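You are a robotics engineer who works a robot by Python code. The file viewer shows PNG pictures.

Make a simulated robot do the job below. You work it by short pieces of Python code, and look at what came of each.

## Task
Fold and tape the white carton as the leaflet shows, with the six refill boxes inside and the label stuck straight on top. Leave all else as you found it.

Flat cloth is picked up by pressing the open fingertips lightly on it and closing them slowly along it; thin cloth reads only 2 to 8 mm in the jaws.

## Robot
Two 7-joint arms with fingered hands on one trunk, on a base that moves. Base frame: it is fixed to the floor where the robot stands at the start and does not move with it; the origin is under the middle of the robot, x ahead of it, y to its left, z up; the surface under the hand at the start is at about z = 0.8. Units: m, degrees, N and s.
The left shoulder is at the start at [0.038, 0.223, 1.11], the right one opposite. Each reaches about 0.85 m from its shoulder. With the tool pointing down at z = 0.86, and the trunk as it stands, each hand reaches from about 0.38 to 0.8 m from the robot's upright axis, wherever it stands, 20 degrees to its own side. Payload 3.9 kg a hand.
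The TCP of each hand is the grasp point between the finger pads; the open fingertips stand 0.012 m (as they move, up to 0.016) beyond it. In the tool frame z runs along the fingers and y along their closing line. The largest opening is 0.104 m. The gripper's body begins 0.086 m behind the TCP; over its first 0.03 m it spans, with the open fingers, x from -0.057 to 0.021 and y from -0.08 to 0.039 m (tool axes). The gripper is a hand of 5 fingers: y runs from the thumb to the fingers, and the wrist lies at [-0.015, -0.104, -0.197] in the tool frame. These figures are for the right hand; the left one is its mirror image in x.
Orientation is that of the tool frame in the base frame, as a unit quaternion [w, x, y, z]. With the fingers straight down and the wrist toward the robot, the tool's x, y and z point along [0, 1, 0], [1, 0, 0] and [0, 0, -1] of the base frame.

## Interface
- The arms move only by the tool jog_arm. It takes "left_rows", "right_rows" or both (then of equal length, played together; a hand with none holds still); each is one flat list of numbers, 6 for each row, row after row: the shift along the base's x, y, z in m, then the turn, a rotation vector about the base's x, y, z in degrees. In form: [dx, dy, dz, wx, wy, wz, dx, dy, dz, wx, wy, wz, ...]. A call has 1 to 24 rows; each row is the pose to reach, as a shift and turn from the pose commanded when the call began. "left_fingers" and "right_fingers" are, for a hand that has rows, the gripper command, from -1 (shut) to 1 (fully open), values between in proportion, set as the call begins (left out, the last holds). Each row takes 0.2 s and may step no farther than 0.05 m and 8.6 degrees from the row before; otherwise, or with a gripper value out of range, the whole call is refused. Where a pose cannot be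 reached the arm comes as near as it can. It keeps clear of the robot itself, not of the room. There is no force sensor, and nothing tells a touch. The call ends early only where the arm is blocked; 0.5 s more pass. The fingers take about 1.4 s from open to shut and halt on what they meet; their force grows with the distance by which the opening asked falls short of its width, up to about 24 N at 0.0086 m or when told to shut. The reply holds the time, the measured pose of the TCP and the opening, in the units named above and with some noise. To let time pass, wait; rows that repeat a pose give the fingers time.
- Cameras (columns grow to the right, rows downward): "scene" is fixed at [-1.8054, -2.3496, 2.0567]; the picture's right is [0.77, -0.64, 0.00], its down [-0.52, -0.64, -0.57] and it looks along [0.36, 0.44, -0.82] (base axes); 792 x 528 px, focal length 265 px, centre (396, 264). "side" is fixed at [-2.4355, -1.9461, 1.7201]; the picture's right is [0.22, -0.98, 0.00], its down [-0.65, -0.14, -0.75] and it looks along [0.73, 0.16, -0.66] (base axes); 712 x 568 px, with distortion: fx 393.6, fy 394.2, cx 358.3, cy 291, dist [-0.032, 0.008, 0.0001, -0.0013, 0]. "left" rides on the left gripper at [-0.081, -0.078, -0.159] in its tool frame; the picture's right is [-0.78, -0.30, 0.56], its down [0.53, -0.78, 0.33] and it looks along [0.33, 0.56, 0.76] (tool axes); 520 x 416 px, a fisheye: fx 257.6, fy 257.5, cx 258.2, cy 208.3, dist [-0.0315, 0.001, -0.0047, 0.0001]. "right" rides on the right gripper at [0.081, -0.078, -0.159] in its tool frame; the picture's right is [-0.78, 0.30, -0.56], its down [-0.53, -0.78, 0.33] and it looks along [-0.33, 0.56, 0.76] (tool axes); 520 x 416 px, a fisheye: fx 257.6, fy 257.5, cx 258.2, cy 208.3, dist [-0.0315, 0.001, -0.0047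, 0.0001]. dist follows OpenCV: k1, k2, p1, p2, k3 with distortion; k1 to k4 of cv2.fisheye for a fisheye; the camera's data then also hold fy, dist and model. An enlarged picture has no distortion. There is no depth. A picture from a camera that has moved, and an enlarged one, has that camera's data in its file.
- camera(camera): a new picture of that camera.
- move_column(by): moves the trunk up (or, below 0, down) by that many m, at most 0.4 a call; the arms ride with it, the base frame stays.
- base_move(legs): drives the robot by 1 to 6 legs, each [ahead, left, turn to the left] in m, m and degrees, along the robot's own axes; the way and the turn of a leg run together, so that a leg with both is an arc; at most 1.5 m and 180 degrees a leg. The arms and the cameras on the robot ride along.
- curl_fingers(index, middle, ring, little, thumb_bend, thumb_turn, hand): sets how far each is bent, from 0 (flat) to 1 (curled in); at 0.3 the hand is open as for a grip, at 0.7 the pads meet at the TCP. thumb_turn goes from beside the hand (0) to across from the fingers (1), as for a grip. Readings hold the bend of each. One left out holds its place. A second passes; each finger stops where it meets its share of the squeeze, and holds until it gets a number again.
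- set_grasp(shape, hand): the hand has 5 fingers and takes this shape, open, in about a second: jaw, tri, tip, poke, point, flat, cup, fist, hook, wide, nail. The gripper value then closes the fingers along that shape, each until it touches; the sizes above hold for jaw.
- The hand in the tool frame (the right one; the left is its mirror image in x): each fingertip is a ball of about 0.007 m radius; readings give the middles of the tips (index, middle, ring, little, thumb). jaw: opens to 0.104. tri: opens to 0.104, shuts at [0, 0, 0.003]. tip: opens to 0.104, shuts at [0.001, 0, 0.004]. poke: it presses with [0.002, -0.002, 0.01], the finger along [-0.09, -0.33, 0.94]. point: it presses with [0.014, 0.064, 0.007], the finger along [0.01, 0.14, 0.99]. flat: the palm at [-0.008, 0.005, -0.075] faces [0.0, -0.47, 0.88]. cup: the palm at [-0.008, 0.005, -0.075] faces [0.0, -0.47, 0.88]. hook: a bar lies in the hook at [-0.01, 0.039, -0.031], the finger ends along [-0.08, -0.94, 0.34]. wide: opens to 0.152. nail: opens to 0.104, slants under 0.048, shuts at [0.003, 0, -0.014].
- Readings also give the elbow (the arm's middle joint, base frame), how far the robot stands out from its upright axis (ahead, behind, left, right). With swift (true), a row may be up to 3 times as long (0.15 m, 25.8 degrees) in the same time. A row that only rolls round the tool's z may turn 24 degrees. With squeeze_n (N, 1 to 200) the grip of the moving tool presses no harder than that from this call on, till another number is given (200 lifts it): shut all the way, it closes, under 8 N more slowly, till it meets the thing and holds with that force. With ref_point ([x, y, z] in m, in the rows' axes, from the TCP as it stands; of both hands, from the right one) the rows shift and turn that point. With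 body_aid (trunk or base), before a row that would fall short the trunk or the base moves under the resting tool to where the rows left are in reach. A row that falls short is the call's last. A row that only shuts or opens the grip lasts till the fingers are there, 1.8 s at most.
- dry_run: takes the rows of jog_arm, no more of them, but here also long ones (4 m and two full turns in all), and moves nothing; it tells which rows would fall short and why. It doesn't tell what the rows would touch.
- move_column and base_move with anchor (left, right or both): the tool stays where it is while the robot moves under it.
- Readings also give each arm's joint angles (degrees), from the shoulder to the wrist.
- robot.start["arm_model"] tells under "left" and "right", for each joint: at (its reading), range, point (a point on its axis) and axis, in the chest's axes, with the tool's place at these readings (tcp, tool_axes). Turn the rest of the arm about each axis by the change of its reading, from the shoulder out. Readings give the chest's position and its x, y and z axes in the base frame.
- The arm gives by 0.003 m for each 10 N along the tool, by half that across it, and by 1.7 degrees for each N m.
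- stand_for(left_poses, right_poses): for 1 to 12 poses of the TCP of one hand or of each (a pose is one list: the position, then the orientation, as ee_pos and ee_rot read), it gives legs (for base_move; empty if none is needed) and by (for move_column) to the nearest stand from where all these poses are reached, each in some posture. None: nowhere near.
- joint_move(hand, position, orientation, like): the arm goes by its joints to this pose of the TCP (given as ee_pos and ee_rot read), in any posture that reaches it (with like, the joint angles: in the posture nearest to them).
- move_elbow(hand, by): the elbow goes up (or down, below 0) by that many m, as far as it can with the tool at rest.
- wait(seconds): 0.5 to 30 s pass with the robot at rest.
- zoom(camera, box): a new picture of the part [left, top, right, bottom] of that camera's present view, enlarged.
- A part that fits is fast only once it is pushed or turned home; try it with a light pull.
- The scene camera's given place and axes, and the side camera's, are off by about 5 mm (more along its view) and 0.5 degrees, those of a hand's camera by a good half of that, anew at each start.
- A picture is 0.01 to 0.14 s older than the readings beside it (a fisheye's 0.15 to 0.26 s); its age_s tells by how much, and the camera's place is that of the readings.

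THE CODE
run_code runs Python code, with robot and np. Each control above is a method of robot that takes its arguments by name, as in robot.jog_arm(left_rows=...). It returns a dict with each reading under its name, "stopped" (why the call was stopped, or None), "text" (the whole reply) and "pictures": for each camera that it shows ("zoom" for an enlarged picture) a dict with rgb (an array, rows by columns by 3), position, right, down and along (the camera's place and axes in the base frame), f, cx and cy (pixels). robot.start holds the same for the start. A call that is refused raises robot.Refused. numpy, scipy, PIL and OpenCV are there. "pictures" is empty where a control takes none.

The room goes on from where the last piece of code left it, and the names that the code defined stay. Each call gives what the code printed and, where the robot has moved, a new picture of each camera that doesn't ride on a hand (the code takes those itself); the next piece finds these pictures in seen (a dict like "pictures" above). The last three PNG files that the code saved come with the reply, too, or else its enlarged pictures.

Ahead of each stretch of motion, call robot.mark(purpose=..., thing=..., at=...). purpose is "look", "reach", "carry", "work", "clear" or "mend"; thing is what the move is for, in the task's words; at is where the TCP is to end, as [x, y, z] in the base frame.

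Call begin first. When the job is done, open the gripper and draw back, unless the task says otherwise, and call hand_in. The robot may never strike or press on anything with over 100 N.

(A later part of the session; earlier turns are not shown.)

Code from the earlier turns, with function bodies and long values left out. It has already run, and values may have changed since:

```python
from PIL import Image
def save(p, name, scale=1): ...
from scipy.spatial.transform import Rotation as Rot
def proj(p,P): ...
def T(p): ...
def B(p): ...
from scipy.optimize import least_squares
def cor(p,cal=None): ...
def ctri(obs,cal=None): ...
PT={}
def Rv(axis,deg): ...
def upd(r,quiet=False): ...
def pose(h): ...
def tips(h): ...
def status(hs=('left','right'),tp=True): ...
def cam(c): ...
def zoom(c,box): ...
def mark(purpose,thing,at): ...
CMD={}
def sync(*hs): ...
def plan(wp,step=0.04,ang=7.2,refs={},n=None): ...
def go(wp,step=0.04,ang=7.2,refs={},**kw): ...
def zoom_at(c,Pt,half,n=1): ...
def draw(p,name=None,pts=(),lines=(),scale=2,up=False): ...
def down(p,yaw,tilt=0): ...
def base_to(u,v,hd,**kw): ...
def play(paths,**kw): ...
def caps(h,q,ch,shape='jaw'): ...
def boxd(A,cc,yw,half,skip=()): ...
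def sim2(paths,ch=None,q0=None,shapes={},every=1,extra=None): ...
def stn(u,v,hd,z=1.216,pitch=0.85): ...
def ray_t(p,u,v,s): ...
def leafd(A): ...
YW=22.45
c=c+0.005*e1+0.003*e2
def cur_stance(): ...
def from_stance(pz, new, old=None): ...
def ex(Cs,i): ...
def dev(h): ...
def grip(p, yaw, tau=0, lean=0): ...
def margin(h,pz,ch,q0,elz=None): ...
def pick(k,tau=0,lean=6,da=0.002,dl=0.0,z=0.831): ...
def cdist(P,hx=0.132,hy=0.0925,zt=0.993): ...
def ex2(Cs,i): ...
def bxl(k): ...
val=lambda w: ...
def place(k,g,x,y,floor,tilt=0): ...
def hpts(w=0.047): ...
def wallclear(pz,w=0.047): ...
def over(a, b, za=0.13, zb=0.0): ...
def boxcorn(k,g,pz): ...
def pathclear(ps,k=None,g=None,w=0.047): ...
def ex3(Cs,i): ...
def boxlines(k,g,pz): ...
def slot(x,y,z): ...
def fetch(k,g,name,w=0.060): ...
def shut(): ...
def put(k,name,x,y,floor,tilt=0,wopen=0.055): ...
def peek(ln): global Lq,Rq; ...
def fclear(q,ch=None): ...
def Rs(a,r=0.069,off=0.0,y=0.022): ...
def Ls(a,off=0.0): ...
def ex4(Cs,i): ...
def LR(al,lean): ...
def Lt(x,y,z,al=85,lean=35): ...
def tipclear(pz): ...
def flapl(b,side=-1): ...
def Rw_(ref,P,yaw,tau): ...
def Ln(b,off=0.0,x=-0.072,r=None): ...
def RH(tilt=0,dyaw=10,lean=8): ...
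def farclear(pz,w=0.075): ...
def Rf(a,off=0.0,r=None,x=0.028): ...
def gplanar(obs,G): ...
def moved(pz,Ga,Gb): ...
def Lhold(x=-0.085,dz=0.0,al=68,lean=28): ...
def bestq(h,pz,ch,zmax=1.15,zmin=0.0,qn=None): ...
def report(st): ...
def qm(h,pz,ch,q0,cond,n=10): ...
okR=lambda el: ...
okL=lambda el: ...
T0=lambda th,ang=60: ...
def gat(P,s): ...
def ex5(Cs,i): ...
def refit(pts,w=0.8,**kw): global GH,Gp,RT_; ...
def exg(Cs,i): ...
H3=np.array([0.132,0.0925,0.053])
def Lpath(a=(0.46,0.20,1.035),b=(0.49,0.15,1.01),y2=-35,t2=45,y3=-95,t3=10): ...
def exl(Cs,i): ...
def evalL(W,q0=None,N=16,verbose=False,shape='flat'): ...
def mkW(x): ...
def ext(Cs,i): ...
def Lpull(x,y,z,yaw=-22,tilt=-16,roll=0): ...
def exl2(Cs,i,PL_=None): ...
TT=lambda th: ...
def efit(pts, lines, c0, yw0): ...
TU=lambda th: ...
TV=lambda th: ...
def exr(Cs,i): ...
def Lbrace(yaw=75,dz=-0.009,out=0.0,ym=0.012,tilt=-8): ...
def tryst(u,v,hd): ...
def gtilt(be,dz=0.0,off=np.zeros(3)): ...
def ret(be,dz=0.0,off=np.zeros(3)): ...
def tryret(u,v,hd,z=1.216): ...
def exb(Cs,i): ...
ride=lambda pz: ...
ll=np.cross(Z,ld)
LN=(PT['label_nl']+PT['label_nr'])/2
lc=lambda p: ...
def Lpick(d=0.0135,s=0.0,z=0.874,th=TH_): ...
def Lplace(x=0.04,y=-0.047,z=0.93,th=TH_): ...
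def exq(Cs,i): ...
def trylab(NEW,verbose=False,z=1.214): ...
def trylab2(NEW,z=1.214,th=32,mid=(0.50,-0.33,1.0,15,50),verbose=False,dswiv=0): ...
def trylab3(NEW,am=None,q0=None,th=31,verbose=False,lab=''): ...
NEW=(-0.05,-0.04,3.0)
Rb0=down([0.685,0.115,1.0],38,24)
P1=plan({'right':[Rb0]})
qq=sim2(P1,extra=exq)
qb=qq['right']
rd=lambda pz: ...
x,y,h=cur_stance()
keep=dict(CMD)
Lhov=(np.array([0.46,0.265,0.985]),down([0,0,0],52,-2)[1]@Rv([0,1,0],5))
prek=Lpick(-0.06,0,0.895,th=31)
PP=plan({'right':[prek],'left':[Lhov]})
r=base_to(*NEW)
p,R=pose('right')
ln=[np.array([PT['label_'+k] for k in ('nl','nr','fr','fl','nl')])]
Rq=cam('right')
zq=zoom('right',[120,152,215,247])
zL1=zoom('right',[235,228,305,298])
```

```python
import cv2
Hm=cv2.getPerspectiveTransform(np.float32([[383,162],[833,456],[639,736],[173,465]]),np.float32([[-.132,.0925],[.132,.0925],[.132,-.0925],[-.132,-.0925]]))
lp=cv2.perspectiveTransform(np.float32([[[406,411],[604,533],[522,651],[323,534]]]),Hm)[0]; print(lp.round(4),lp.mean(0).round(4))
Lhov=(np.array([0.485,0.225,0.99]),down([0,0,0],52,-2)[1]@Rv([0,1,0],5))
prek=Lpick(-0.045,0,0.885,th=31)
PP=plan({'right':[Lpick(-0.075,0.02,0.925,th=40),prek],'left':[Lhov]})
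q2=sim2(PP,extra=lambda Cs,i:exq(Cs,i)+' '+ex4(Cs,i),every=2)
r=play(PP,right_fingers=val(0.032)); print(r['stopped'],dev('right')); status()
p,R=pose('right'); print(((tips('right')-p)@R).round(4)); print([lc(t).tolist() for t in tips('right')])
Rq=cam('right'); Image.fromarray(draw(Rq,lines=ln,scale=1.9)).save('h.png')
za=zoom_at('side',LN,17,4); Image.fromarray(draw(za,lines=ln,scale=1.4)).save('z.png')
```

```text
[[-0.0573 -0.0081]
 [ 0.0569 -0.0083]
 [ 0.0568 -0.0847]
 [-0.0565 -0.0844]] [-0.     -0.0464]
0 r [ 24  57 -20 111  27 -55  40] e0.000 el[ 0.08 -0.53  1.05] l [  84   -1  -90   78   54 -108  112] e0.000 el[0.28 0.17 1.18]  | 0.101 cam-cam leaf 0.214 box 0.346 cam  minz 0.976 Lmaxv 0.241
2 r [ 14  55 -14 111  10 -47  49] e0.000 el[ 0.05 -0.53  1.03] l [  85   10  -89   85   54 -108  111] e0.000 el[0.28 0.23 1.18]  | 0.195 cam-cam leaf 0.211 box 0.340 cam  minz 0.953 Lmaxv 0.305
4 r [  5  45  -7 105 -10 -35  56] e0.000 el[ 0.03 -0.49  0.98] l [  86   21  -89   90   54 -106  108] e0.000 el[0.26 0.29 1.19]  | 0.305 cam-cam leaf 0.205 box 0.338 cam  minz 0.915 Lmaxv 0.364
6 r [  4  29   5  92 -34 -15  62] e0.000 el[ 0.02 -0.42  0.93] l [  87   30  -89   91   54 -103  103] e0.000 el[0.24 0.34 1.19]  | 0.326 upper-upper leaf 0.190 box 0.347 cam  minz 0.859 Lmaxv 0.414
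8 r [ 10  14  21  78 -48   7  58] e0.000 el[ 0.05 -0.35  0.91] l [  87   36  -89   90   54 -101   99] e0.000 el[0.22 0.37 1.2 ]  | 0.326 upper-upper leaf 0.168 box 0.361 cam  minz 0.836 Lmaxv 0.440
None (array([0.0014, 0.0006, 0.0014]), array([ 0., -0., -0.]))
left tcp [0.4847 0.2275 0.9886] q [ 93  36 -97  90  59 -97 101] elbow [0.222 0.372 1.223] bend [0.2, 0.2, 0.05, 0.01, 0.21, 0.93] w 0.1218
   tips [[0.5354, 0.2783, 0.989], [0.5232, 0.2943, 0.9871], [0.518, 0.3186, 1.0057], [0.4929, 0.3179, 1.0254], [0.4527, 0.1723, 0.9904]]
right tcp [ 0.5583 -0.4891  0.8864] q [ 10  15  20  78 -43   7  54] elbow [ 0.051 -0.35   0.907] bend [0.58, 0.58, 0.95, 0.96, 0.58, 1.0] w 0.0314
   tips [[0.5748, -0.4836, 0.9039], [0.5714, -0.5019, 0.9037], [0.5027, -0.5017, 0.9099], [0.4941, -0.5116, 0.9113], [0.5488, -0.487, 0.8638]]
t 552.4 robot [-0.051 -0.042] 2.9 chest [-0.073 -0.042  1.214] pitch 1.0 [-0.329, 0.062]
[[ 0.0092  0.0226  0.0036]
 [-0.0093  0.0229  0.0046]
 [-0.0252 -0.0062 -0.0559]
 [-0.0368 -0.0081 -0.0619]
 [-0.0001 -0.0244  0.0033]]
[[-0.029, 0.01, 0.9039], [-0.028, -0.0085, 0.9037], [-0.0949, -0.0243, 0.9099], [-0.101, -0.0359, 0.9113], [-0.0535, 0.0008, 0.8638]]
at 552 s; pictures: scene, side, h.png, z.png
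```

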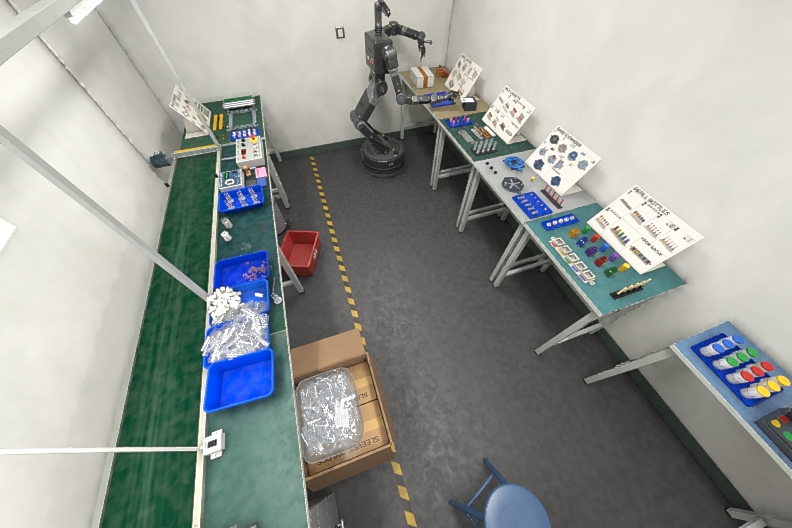

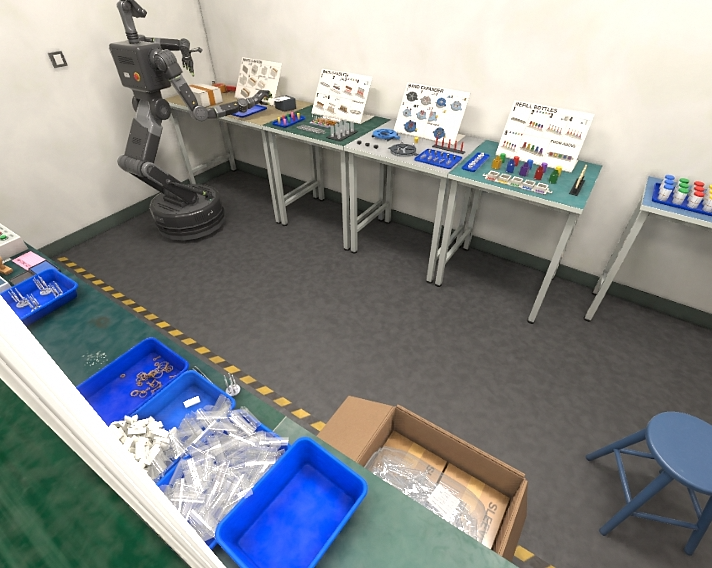

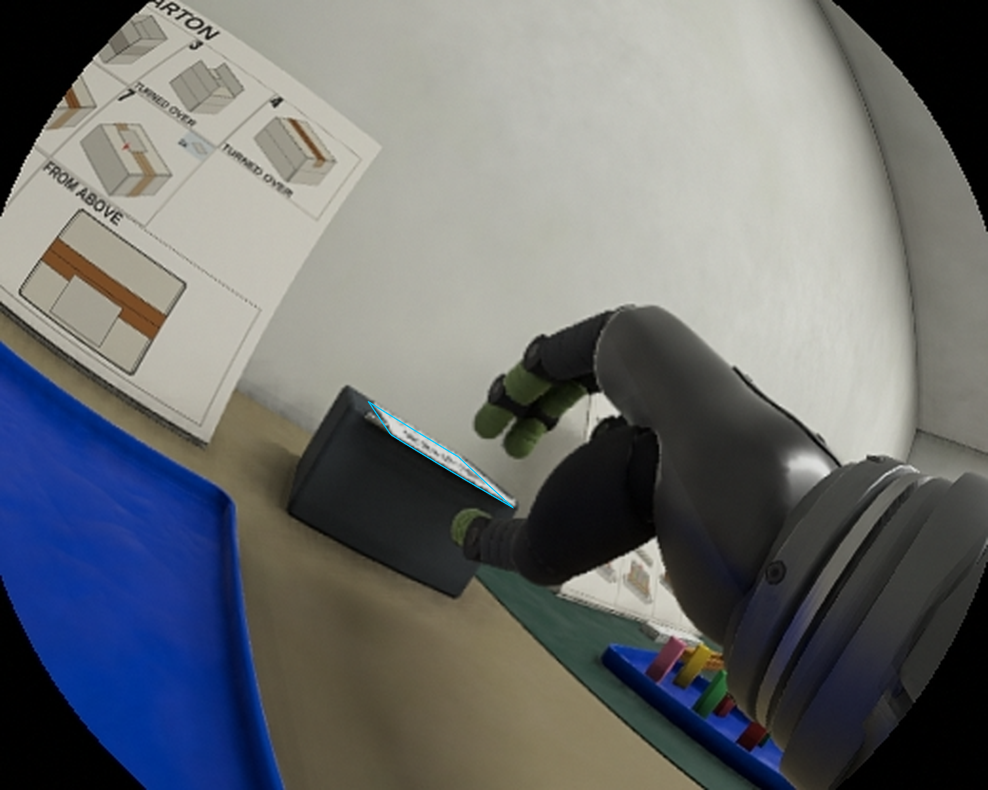

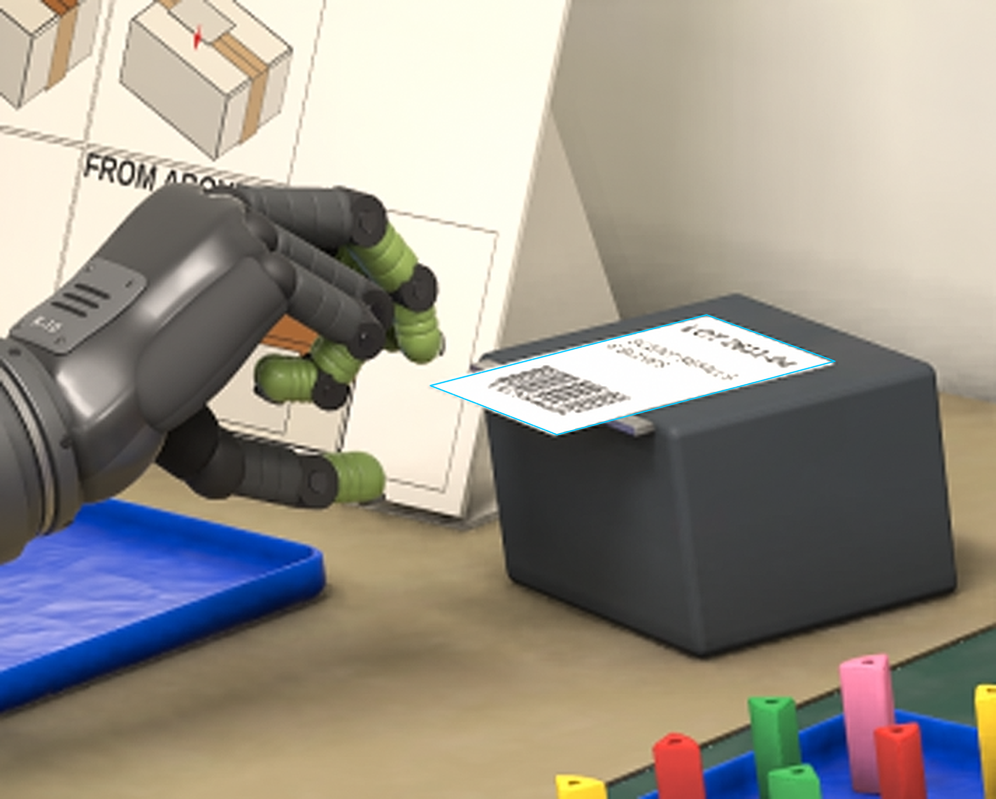

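```python
zL2=zoom('right',[185,195,285,295]); Image.fromarray(draw(zL2,lines=ln,scale=2.0)).save('z2.png')
```

```text
at 552 s; pictures: z2.png
```

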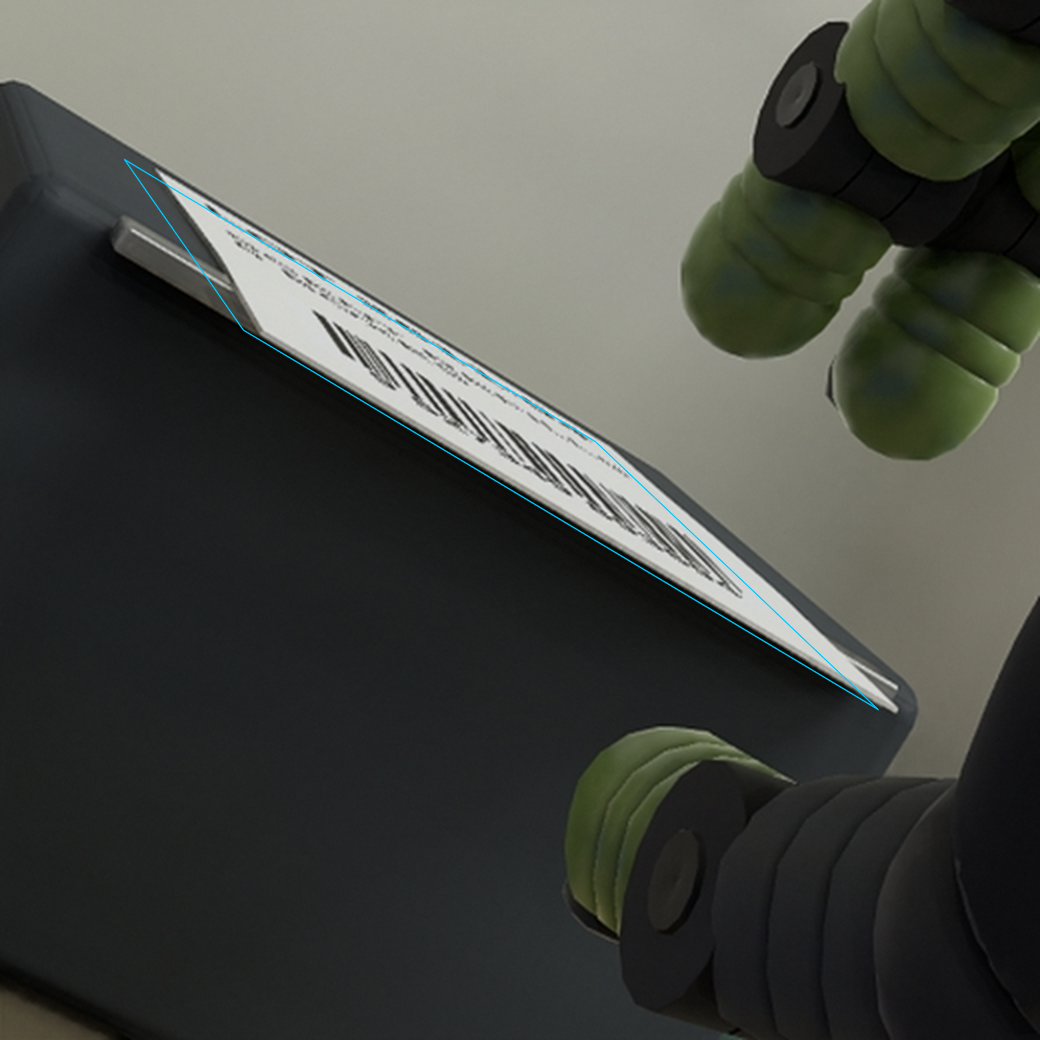

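```python
for nm,a_,b_ in [('nl',(296,635),(262,330)),('fl',(460,157),(160,170)),('bar',(270,458),(130,228))]:
    X,e=ctri([(zL1,*a_,1.6),(zL2,*b_,2.0)]); print(nm,lc(T(X)),e)
o,d=ray_t(zL2,897,708,2.0)
for s_ in (-0.038,-0.040,-0.042):
    t=(s_-(o-LN)@ll)/(d@ll); print('nr',lc(o+t*d))
print([ (np.array(proj(cor(zL2),B(t)))*2).round() for t in tips('right')[[0,1,4]]])
```

```text
nl [-0.0008  0.0372  0.8746] [0.0007, 0.0007]
fl [0.1119 0.0355 0.8757] [0.001, 0.001]
bar [0.0237 0.0486 0.8743] [0.001, 0.001]
nr [-0.0029 -0.038   0.8748]
nr [ 0.0007 -0.04    0.8745]
nr [ 0.0043 -0.042   0.8742]
[array([764., 257.]), array([923., 366.]), array([682., 824.])]
at 552 s; pictures: none, as the robot has not moved
```

```python
pk=Lpick(0.0122,-0.0015,0.876,th=31)
r=go({'right':[Lpick(-0.015,-0.001,0.8785,th=31),pk]},step=0.018); print(dev('right')); status(('right',),tp=False); print([lc(t).tolist() for t in tips('right')[[0,1,4]]])
zL3=zoom('right',[185,195,295,305]); save(zL3,'z2.png',1.6)
za=zoom_at('side',LN,12,4); save(za,'z.png',1.4)
```

```text
(array([0.001 , 0.0001, 0.0013]), array([ 0., -0., -0.]))
right tcp [ 0.6132 -0.5044  0.8773] q [ 23  14  23  60 -44  14  47] elbow [ 0.117 -0.343  0.929] bend [0.58, 0.58, 0.95, 0.96, 0.58, 1.0] w 0.0314
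t 554.0 robot [-0.051 -0.042] 2.9 chest [-0.073 -0.042  1.214] pitch 1.0 [-0.329, 0.062]
[[0.0279, 0.008, 0.8948], [0.0289, -0.0105, 0.8946], [0.0034, -0.0013, 0.8547]]
at 554 s; pictures: scene, side, z2.png, z.png
```

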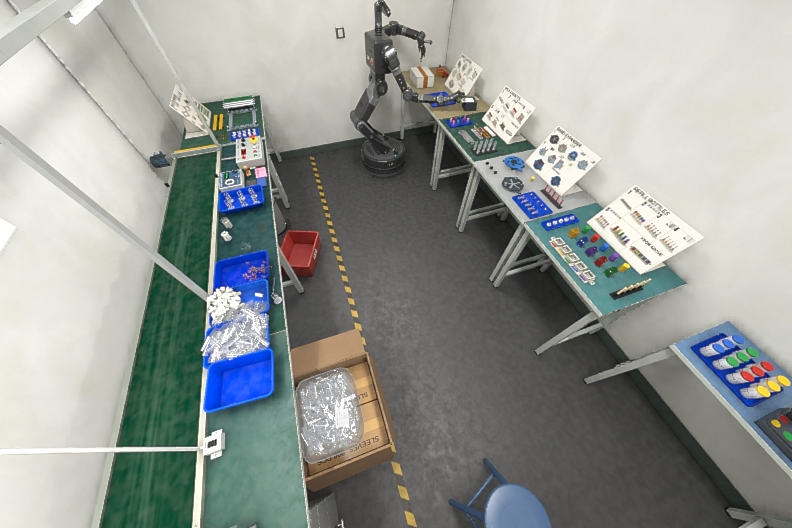

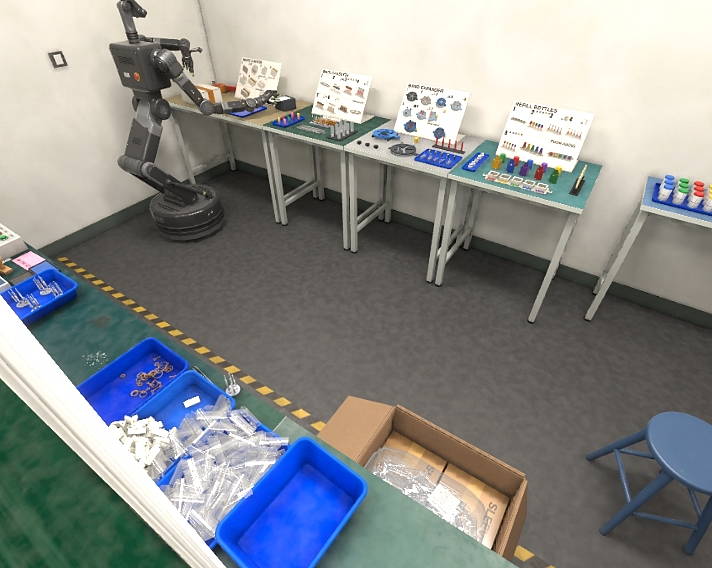

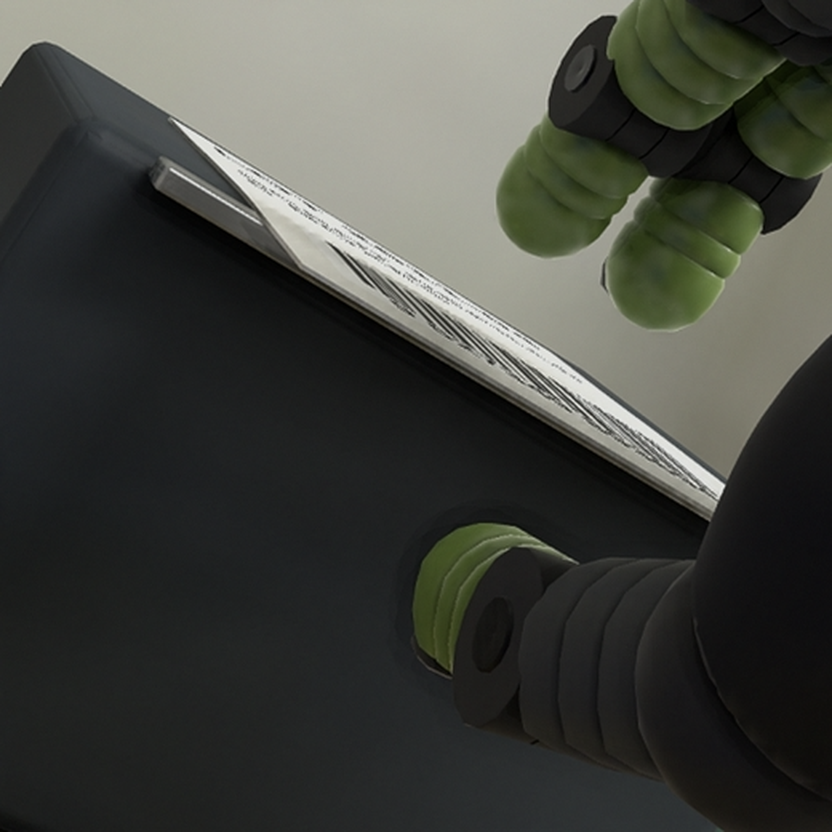

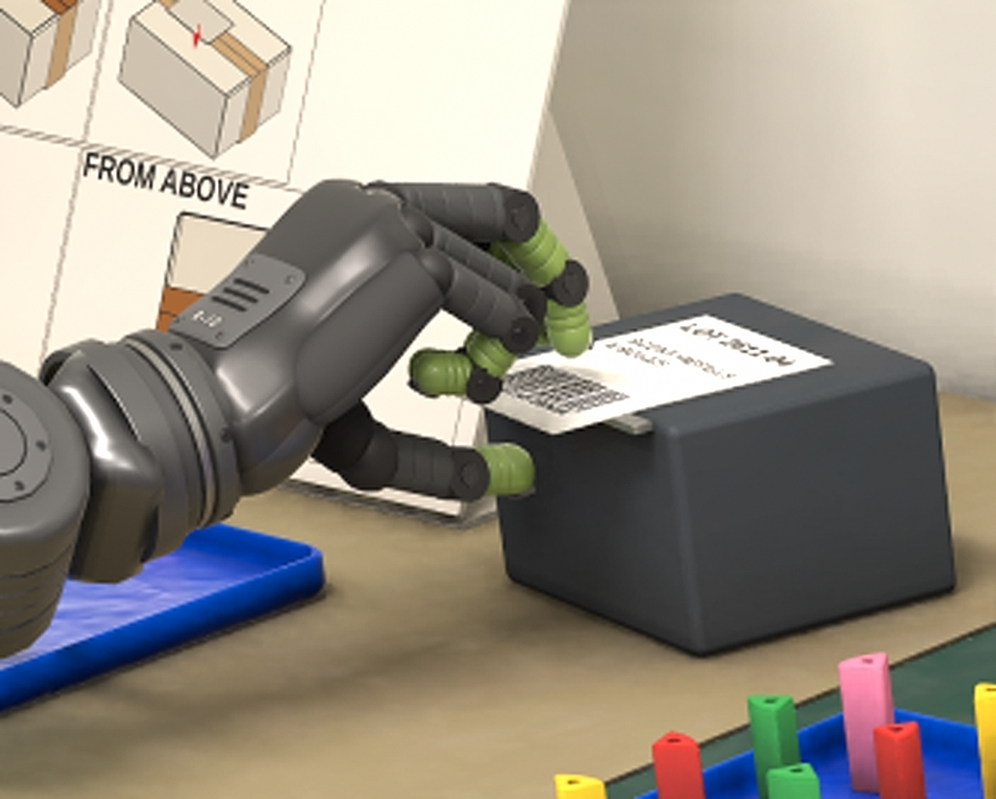

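```python
r=play({'right':[CMD['right']]},right_fingers=-1,squeeze_n=7); print(dev('right')); status(('right',),tp=False); print([lc(t).tolist() for t in tips('right')[[0,1,4]]])
zL3=zoom('right',[185,195,295,305]); save(zL3,'z2.png',1.6)
za=zoom_at('side',LN,12,4); save(za,'z.png',1.4)
```

```text
(array([ 0.0003, -0.0002,  0.003 ]), array([-0. , -0.3, -0.1]))
right tcp [ 0.6124 -0.5047  0.879 ] q [ 23  14  23  61 -44  14  47] elbow [ 0.118 -0.341  0.93 ] bend [0.69, 0.7, 0.96, 0.97, 0.72, 1.0] w 0.002
t 555.7 robot [-0.051 -0.042] 2.9 chest [-0.073 -0.042  1.214] pitch 1.0 [-0.329, 0.062]
[[0.0195, 0.0068, 0.8837], [0.0197, -0.0106, 0.8838], [0.0111, -0.002, 0.8729]]
at 556 s; pictures: scene, side, z2.png, z.png
```

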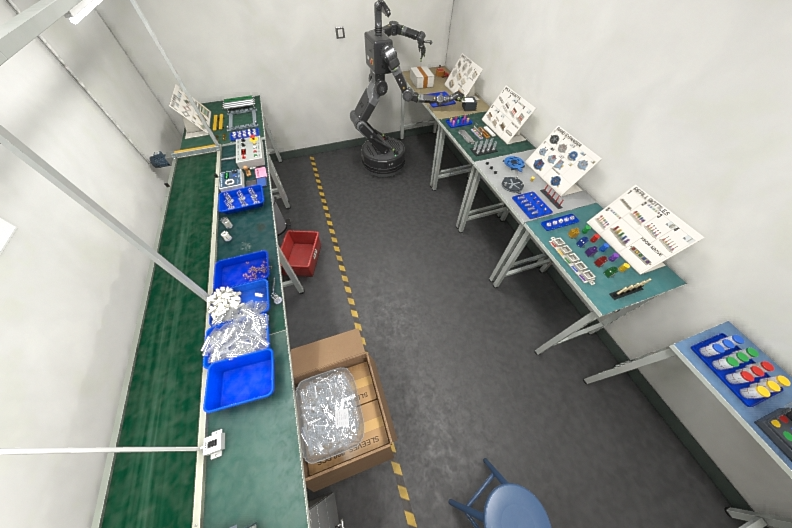

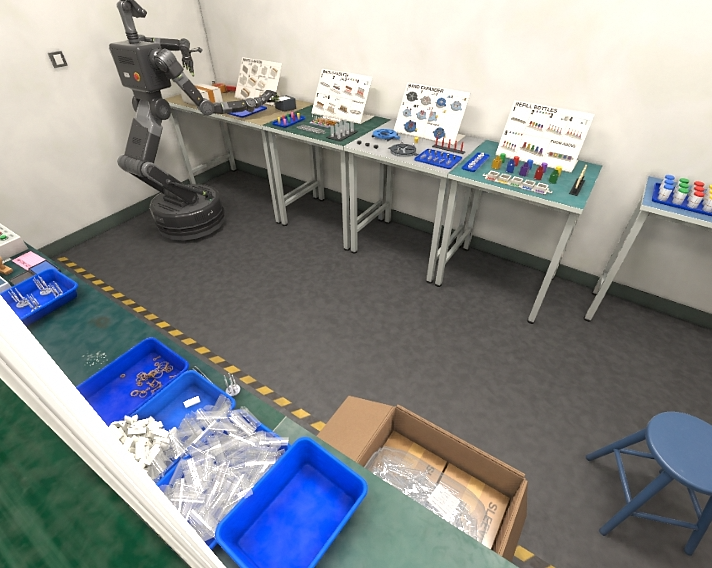

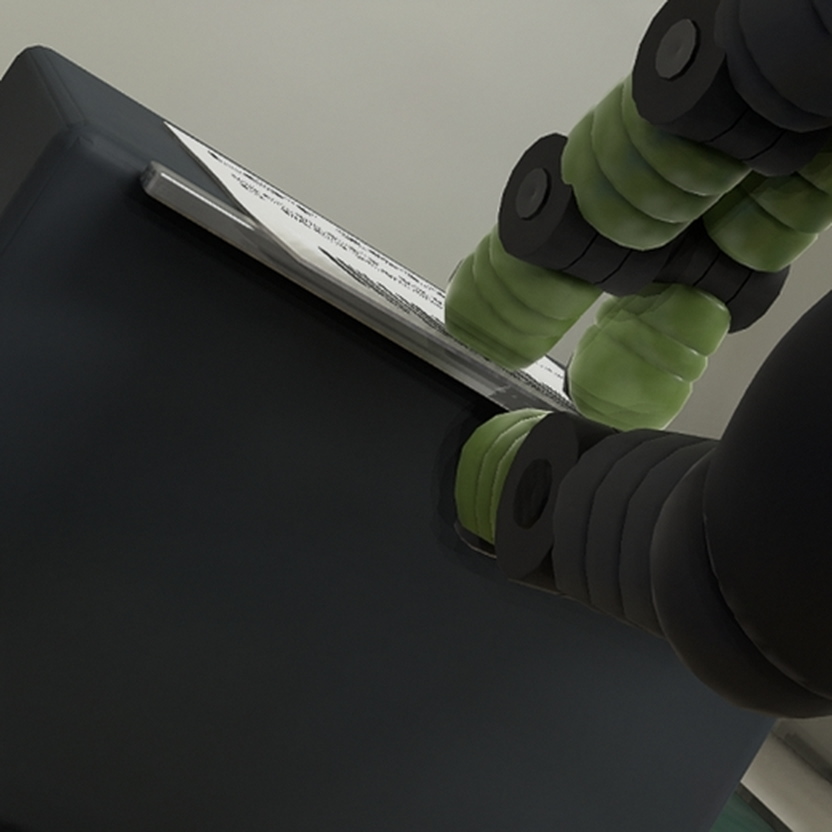

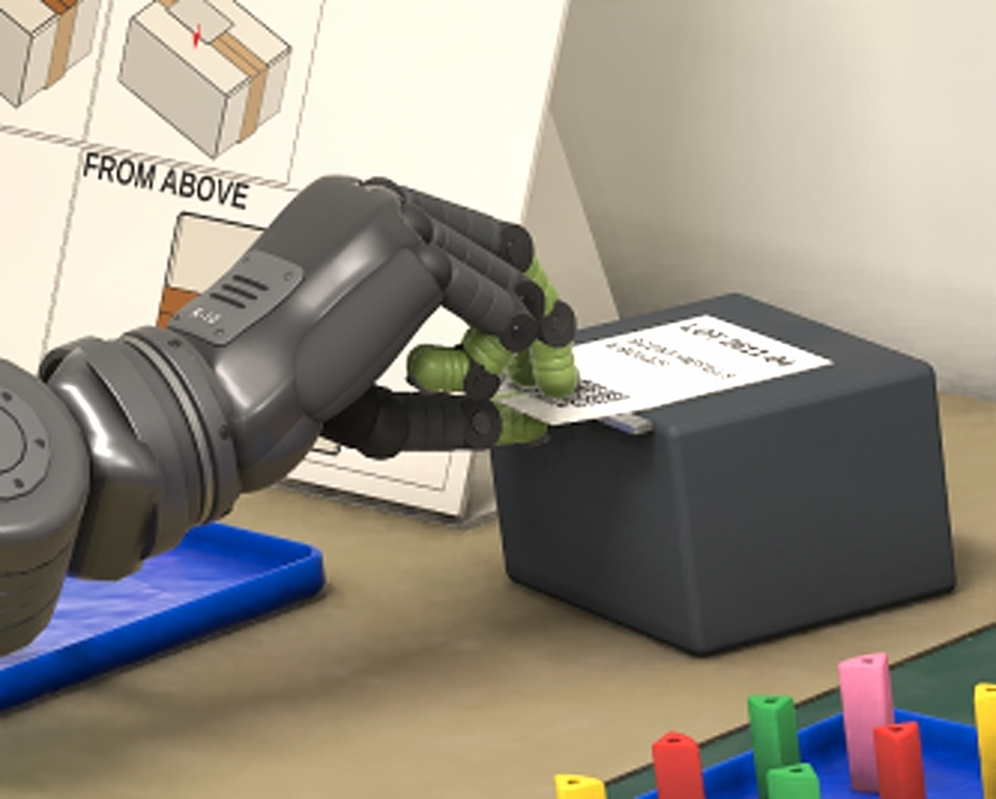

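```python
mark('carry','label onto the top of the white carton',Lplace()[0])
r=go({'right':[Lpick(0.006,-0.0015,0.896,th=31)]},step=0.007); print(dev('right')); status(('right',),tp=False); print([lc(t).tolist() for t in tips('right')[[0,1,4]]])
zL3=zoom('right',[165,185,295,315]); save(zL3,'z2.png',1.6)
za=zoom_at('side',LN+[0.02,0,0],12,4); save(za,'z.png',1.4)
```

```text
(array([ 0.0009,  0.0005, -0.0003]), array([-0. , -0.1, -0.2]))
right tcp [ 0.607  -0.5026  0.8957] q [ 20  16  19  67 -43   9  52] elbow [ 0.101 -0.354  0.928] bend [0.7, 0.7, 1.0, 1.0, 0.71, 1.0] w 0.0
t 557.3 robot [-0.051 -0.042] 2.9 chest [-0.073 -0.042  1.214] pitch 1.0 [-0.329, 0.062]
[[0.0131, 0.0083, 0.8988], [0.0124, -0.0086, 0.8988], [0.0066, 0.0005, 0.8887]]
at 557 s; pictures: scene, side, z2.png, z.png
```

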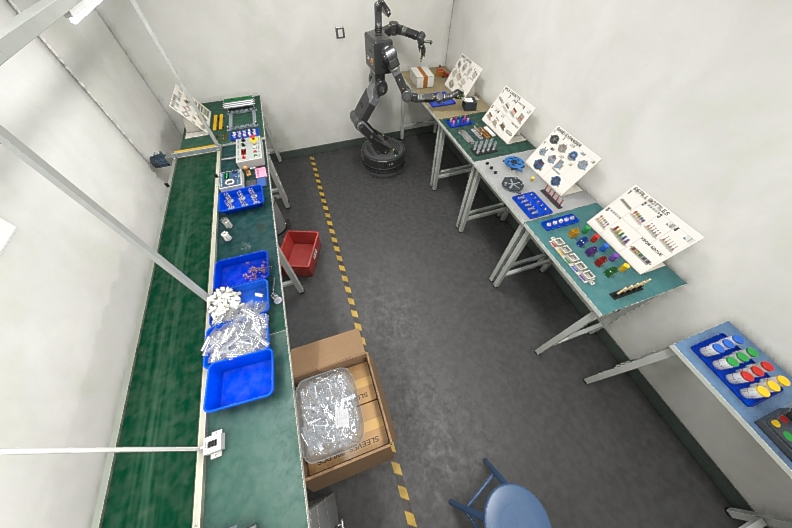

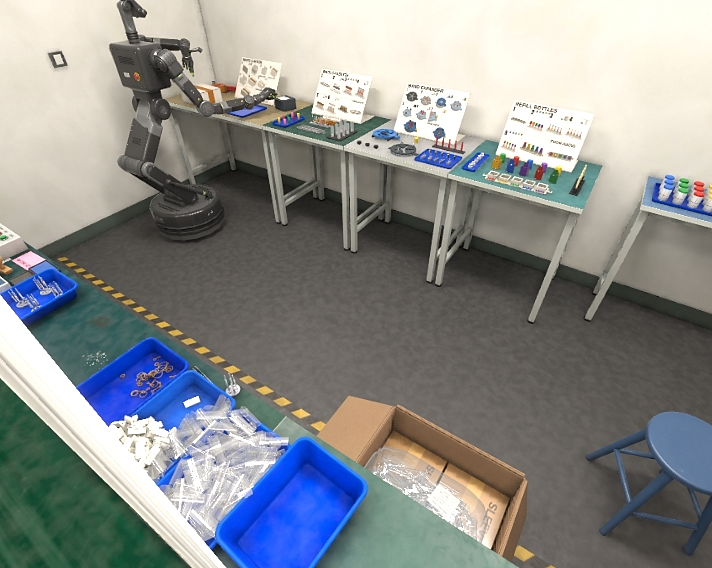

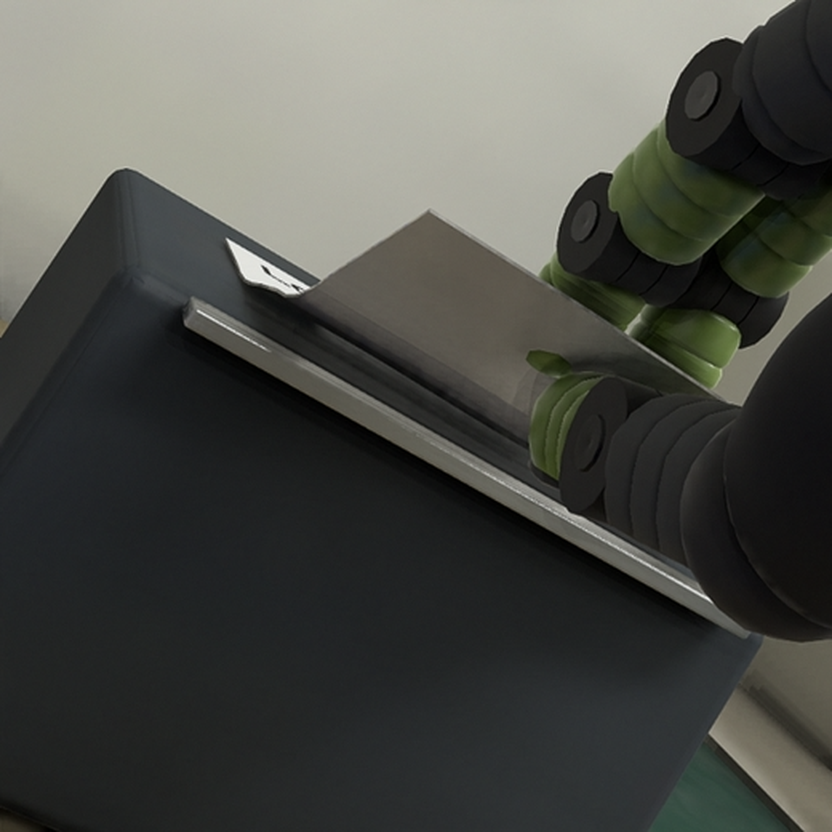

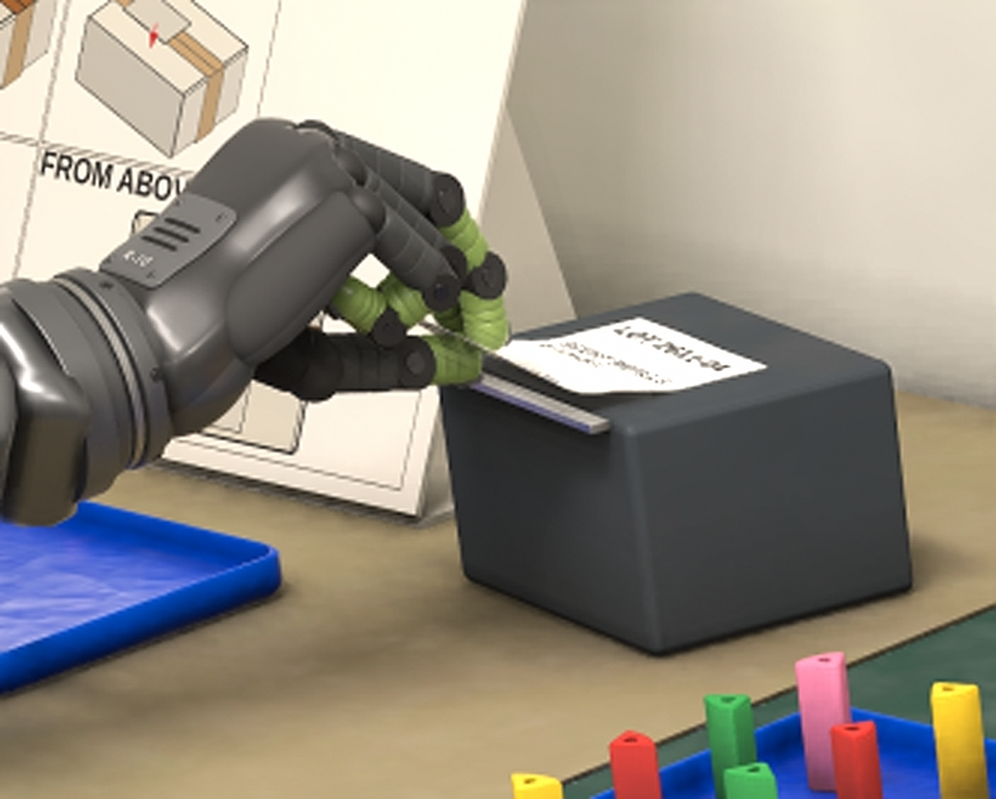

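```python
r=go({'right':[Lpick(-0.01,0,0.93,th=31),Lpick(-0.05,0.02,0.985,th=31)]},step=0.022); print(dev('right')); status(('right',),tp=False)
p,R=pose('right'); print(((tips('right')-p)@R).round(4))
zL3=zoom('right',[145,175,305,335]); save(zL3,'z2.png',1.6)
za=zoom_at('side',p+[0.02,0,-0.02],14,4); save(za,'z.png',1.4)
zb=zoom_at('scene',p+[0.02,0,-0.02],11,4); save(zb,'h.png',1.2)
```

```text
(array([-0.0003,  0.0017, -0.0008]), array([ 0.1, -0.1, -0.2]))
right tcp [ 0.5564 -0.4674  0.9842] q [  8  32   4  96 -34 -18  63] elbow [ 0.041 -0.431  0.943] bend [0.71, 0.71, 1.0, 1.0, 0.71, 1.0] w 0.0
t 559.1 robot [-0.051 -0.042] 2.9 chest [-0.074 -0.042  1.216] pitch 0.9 [-0.329, 0.062]
[[ 0.0091  0.0047  0.0029]
 [-0.0089  0.0054  0.0028]
 [-0.0255 -0.0052 -0.066 ]
 [-0.0371 -0.0053 -0.0703]
 [ 0.0003 -0.0061  0.0026]]
at 559 s; pictures: scene, side, z2.png, z.png, h.png
```

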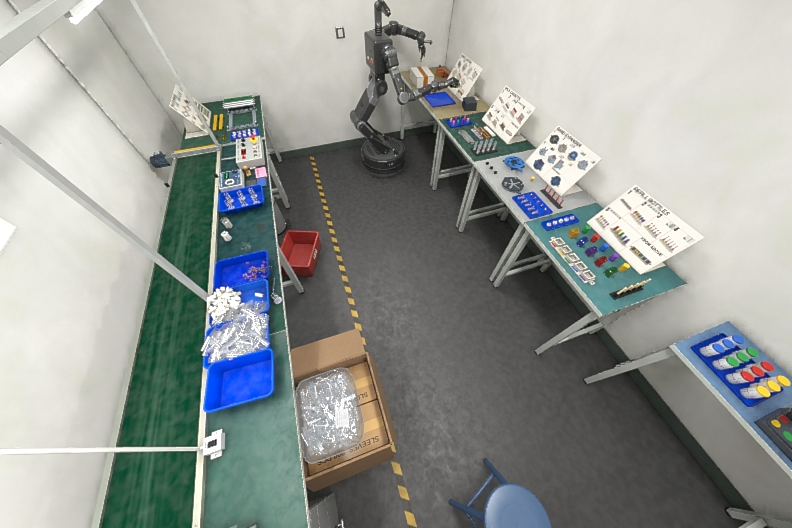

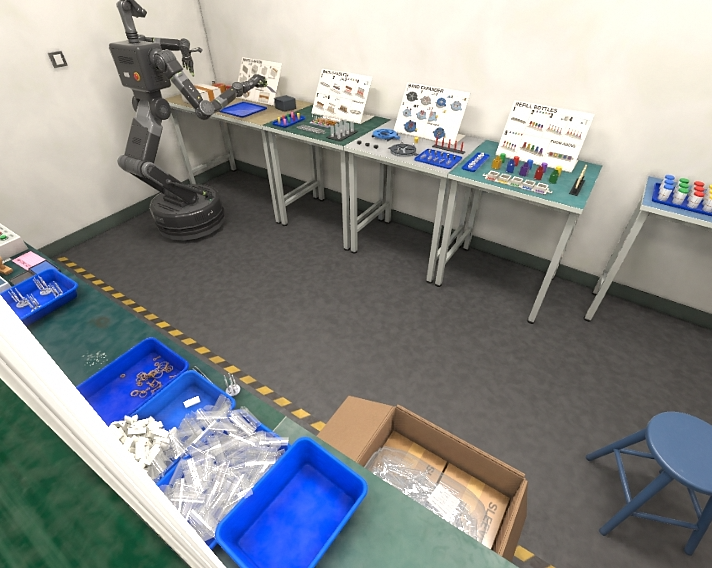

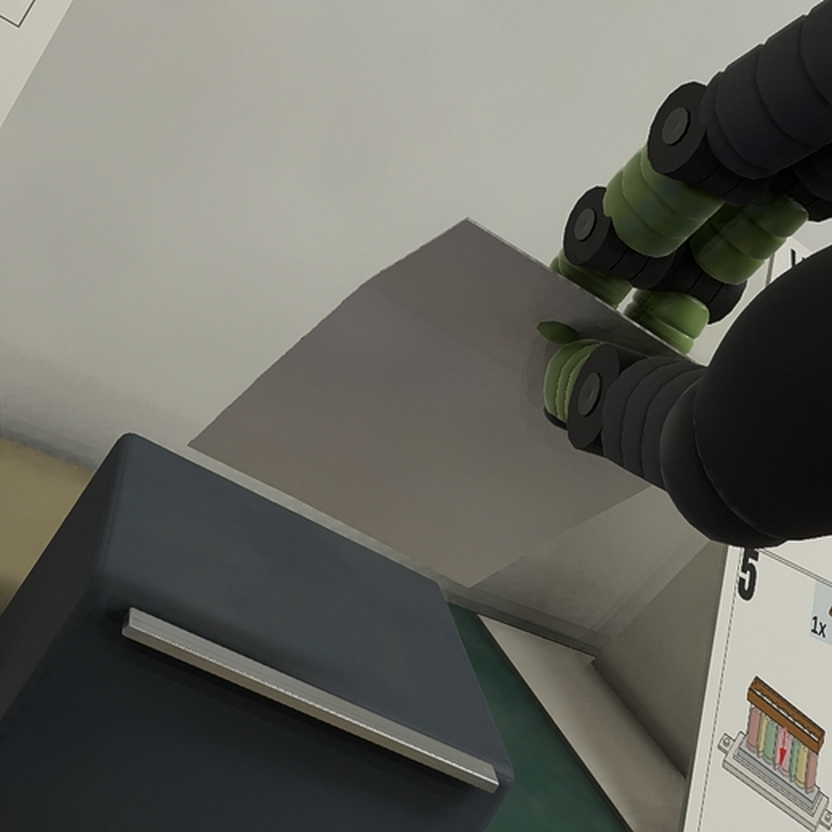

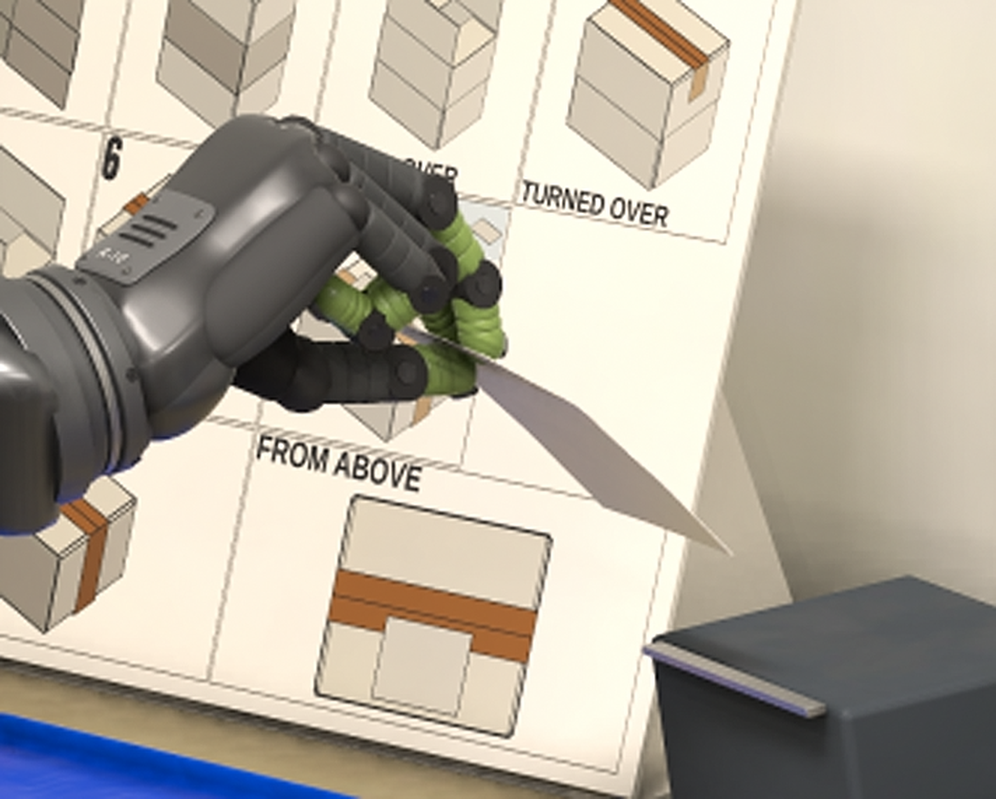

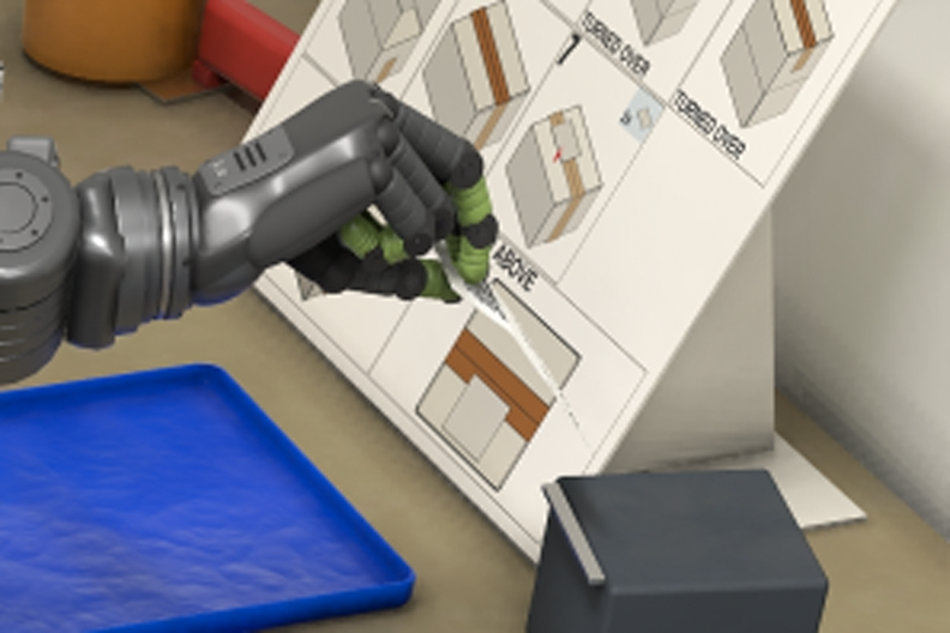

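```python
LL,LW=0.1142,0.0762
def labpts(x,nseg=3):
    # x: pos(3) of held-end centre, rotvec(3) in tool frame, hinge angles
    Rl=Rot.from_rotvec(x[3:6]).as_matrix(); P_=[np.array(x[:3])]; a=0
    for k in range(nseg):
        if k: a+=x[5+k]
        P_.append(P_[-1]+Rl@np.array([0,-np.sin(a),np.cos(a)])*LL/nseg)
    P_=np.array(P_); w=Rl@np.array([LW/2,0,0]); return P_+w,P_-w
def labfit(obs,x0=None,pz=None):
    p,R=pz or pose('right'); rs=[ray_t(*o[:4]) for o in obs]
    def res(x):
        Ls,Rs=labpts(x); out=[]
        for (o,d),ob in zip(rs,obs):
            X=p+R@((Ls if ob[4]=='l' else Rs)[ob[5]]); out.append(np.cross(d,X-o)*1000*ob[6])
        n=Rot.from_rotvec(x[3:6]).as_matrix()[:,1]; out.append([(np.array([0,-0.0005,0.003])-x[:3])@n*1000, x[7]*10])
        return np.concatenate(out)
    r=least_squares(res,[0,0,-0.012,0,0,0,0.2,0.03] if x0 is None else x0,x_scale=[.01]*3+[.1]*5)
    print('res',np.linalg.norm(r.fun[:-2].reshape(-1,3),axis=1).round(1),r.fun[-2:].round(1),'pos',r.x[:3].round(4),'rot',np.degrees(r.x[3:]).round(1)); return r.x
def lablines(x,pz=None):
    p,R=pz or pose('right'); Ls,Rs=labpts(x); Ls=p+Ls@R.T; Rs=p+Rs@R.T
    return [Ls,Rs]+[np.array([a,b]) for a,b in zip(Ls,Rs)]
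xl=labfit([(zL3,468,218,1.6,'l',0,1),(zL3,363,285,1.6,'l',1,0.5),(zL3,189,443,1.6,'l',3,1),(zL3,470,587,1.6,'r',3,1),(za,733,554,1.4,'r',3,0.4),(za,603,505,1.4,'l',3,0.4),(za,578,405,1.4,'r',1,0.3)])
ln=lablines(xl); Image.fromarray(draw(zL3,lines=ln,scale=1.6)).save('z2.png'); Image.fromarray(draw(za,lines=ln,scale=1.4)).save('z.png')
```

```text
res [0.4 0.6 0.3 0.6 0.8 0.9 0.4] [0.5 0. ] pos [-0.0006 -0.0009 -0.011 ] rot [ 0.4  0.9 -0.  15.6  0. ]
at 559 s; pictures: z2.png, z.png
```

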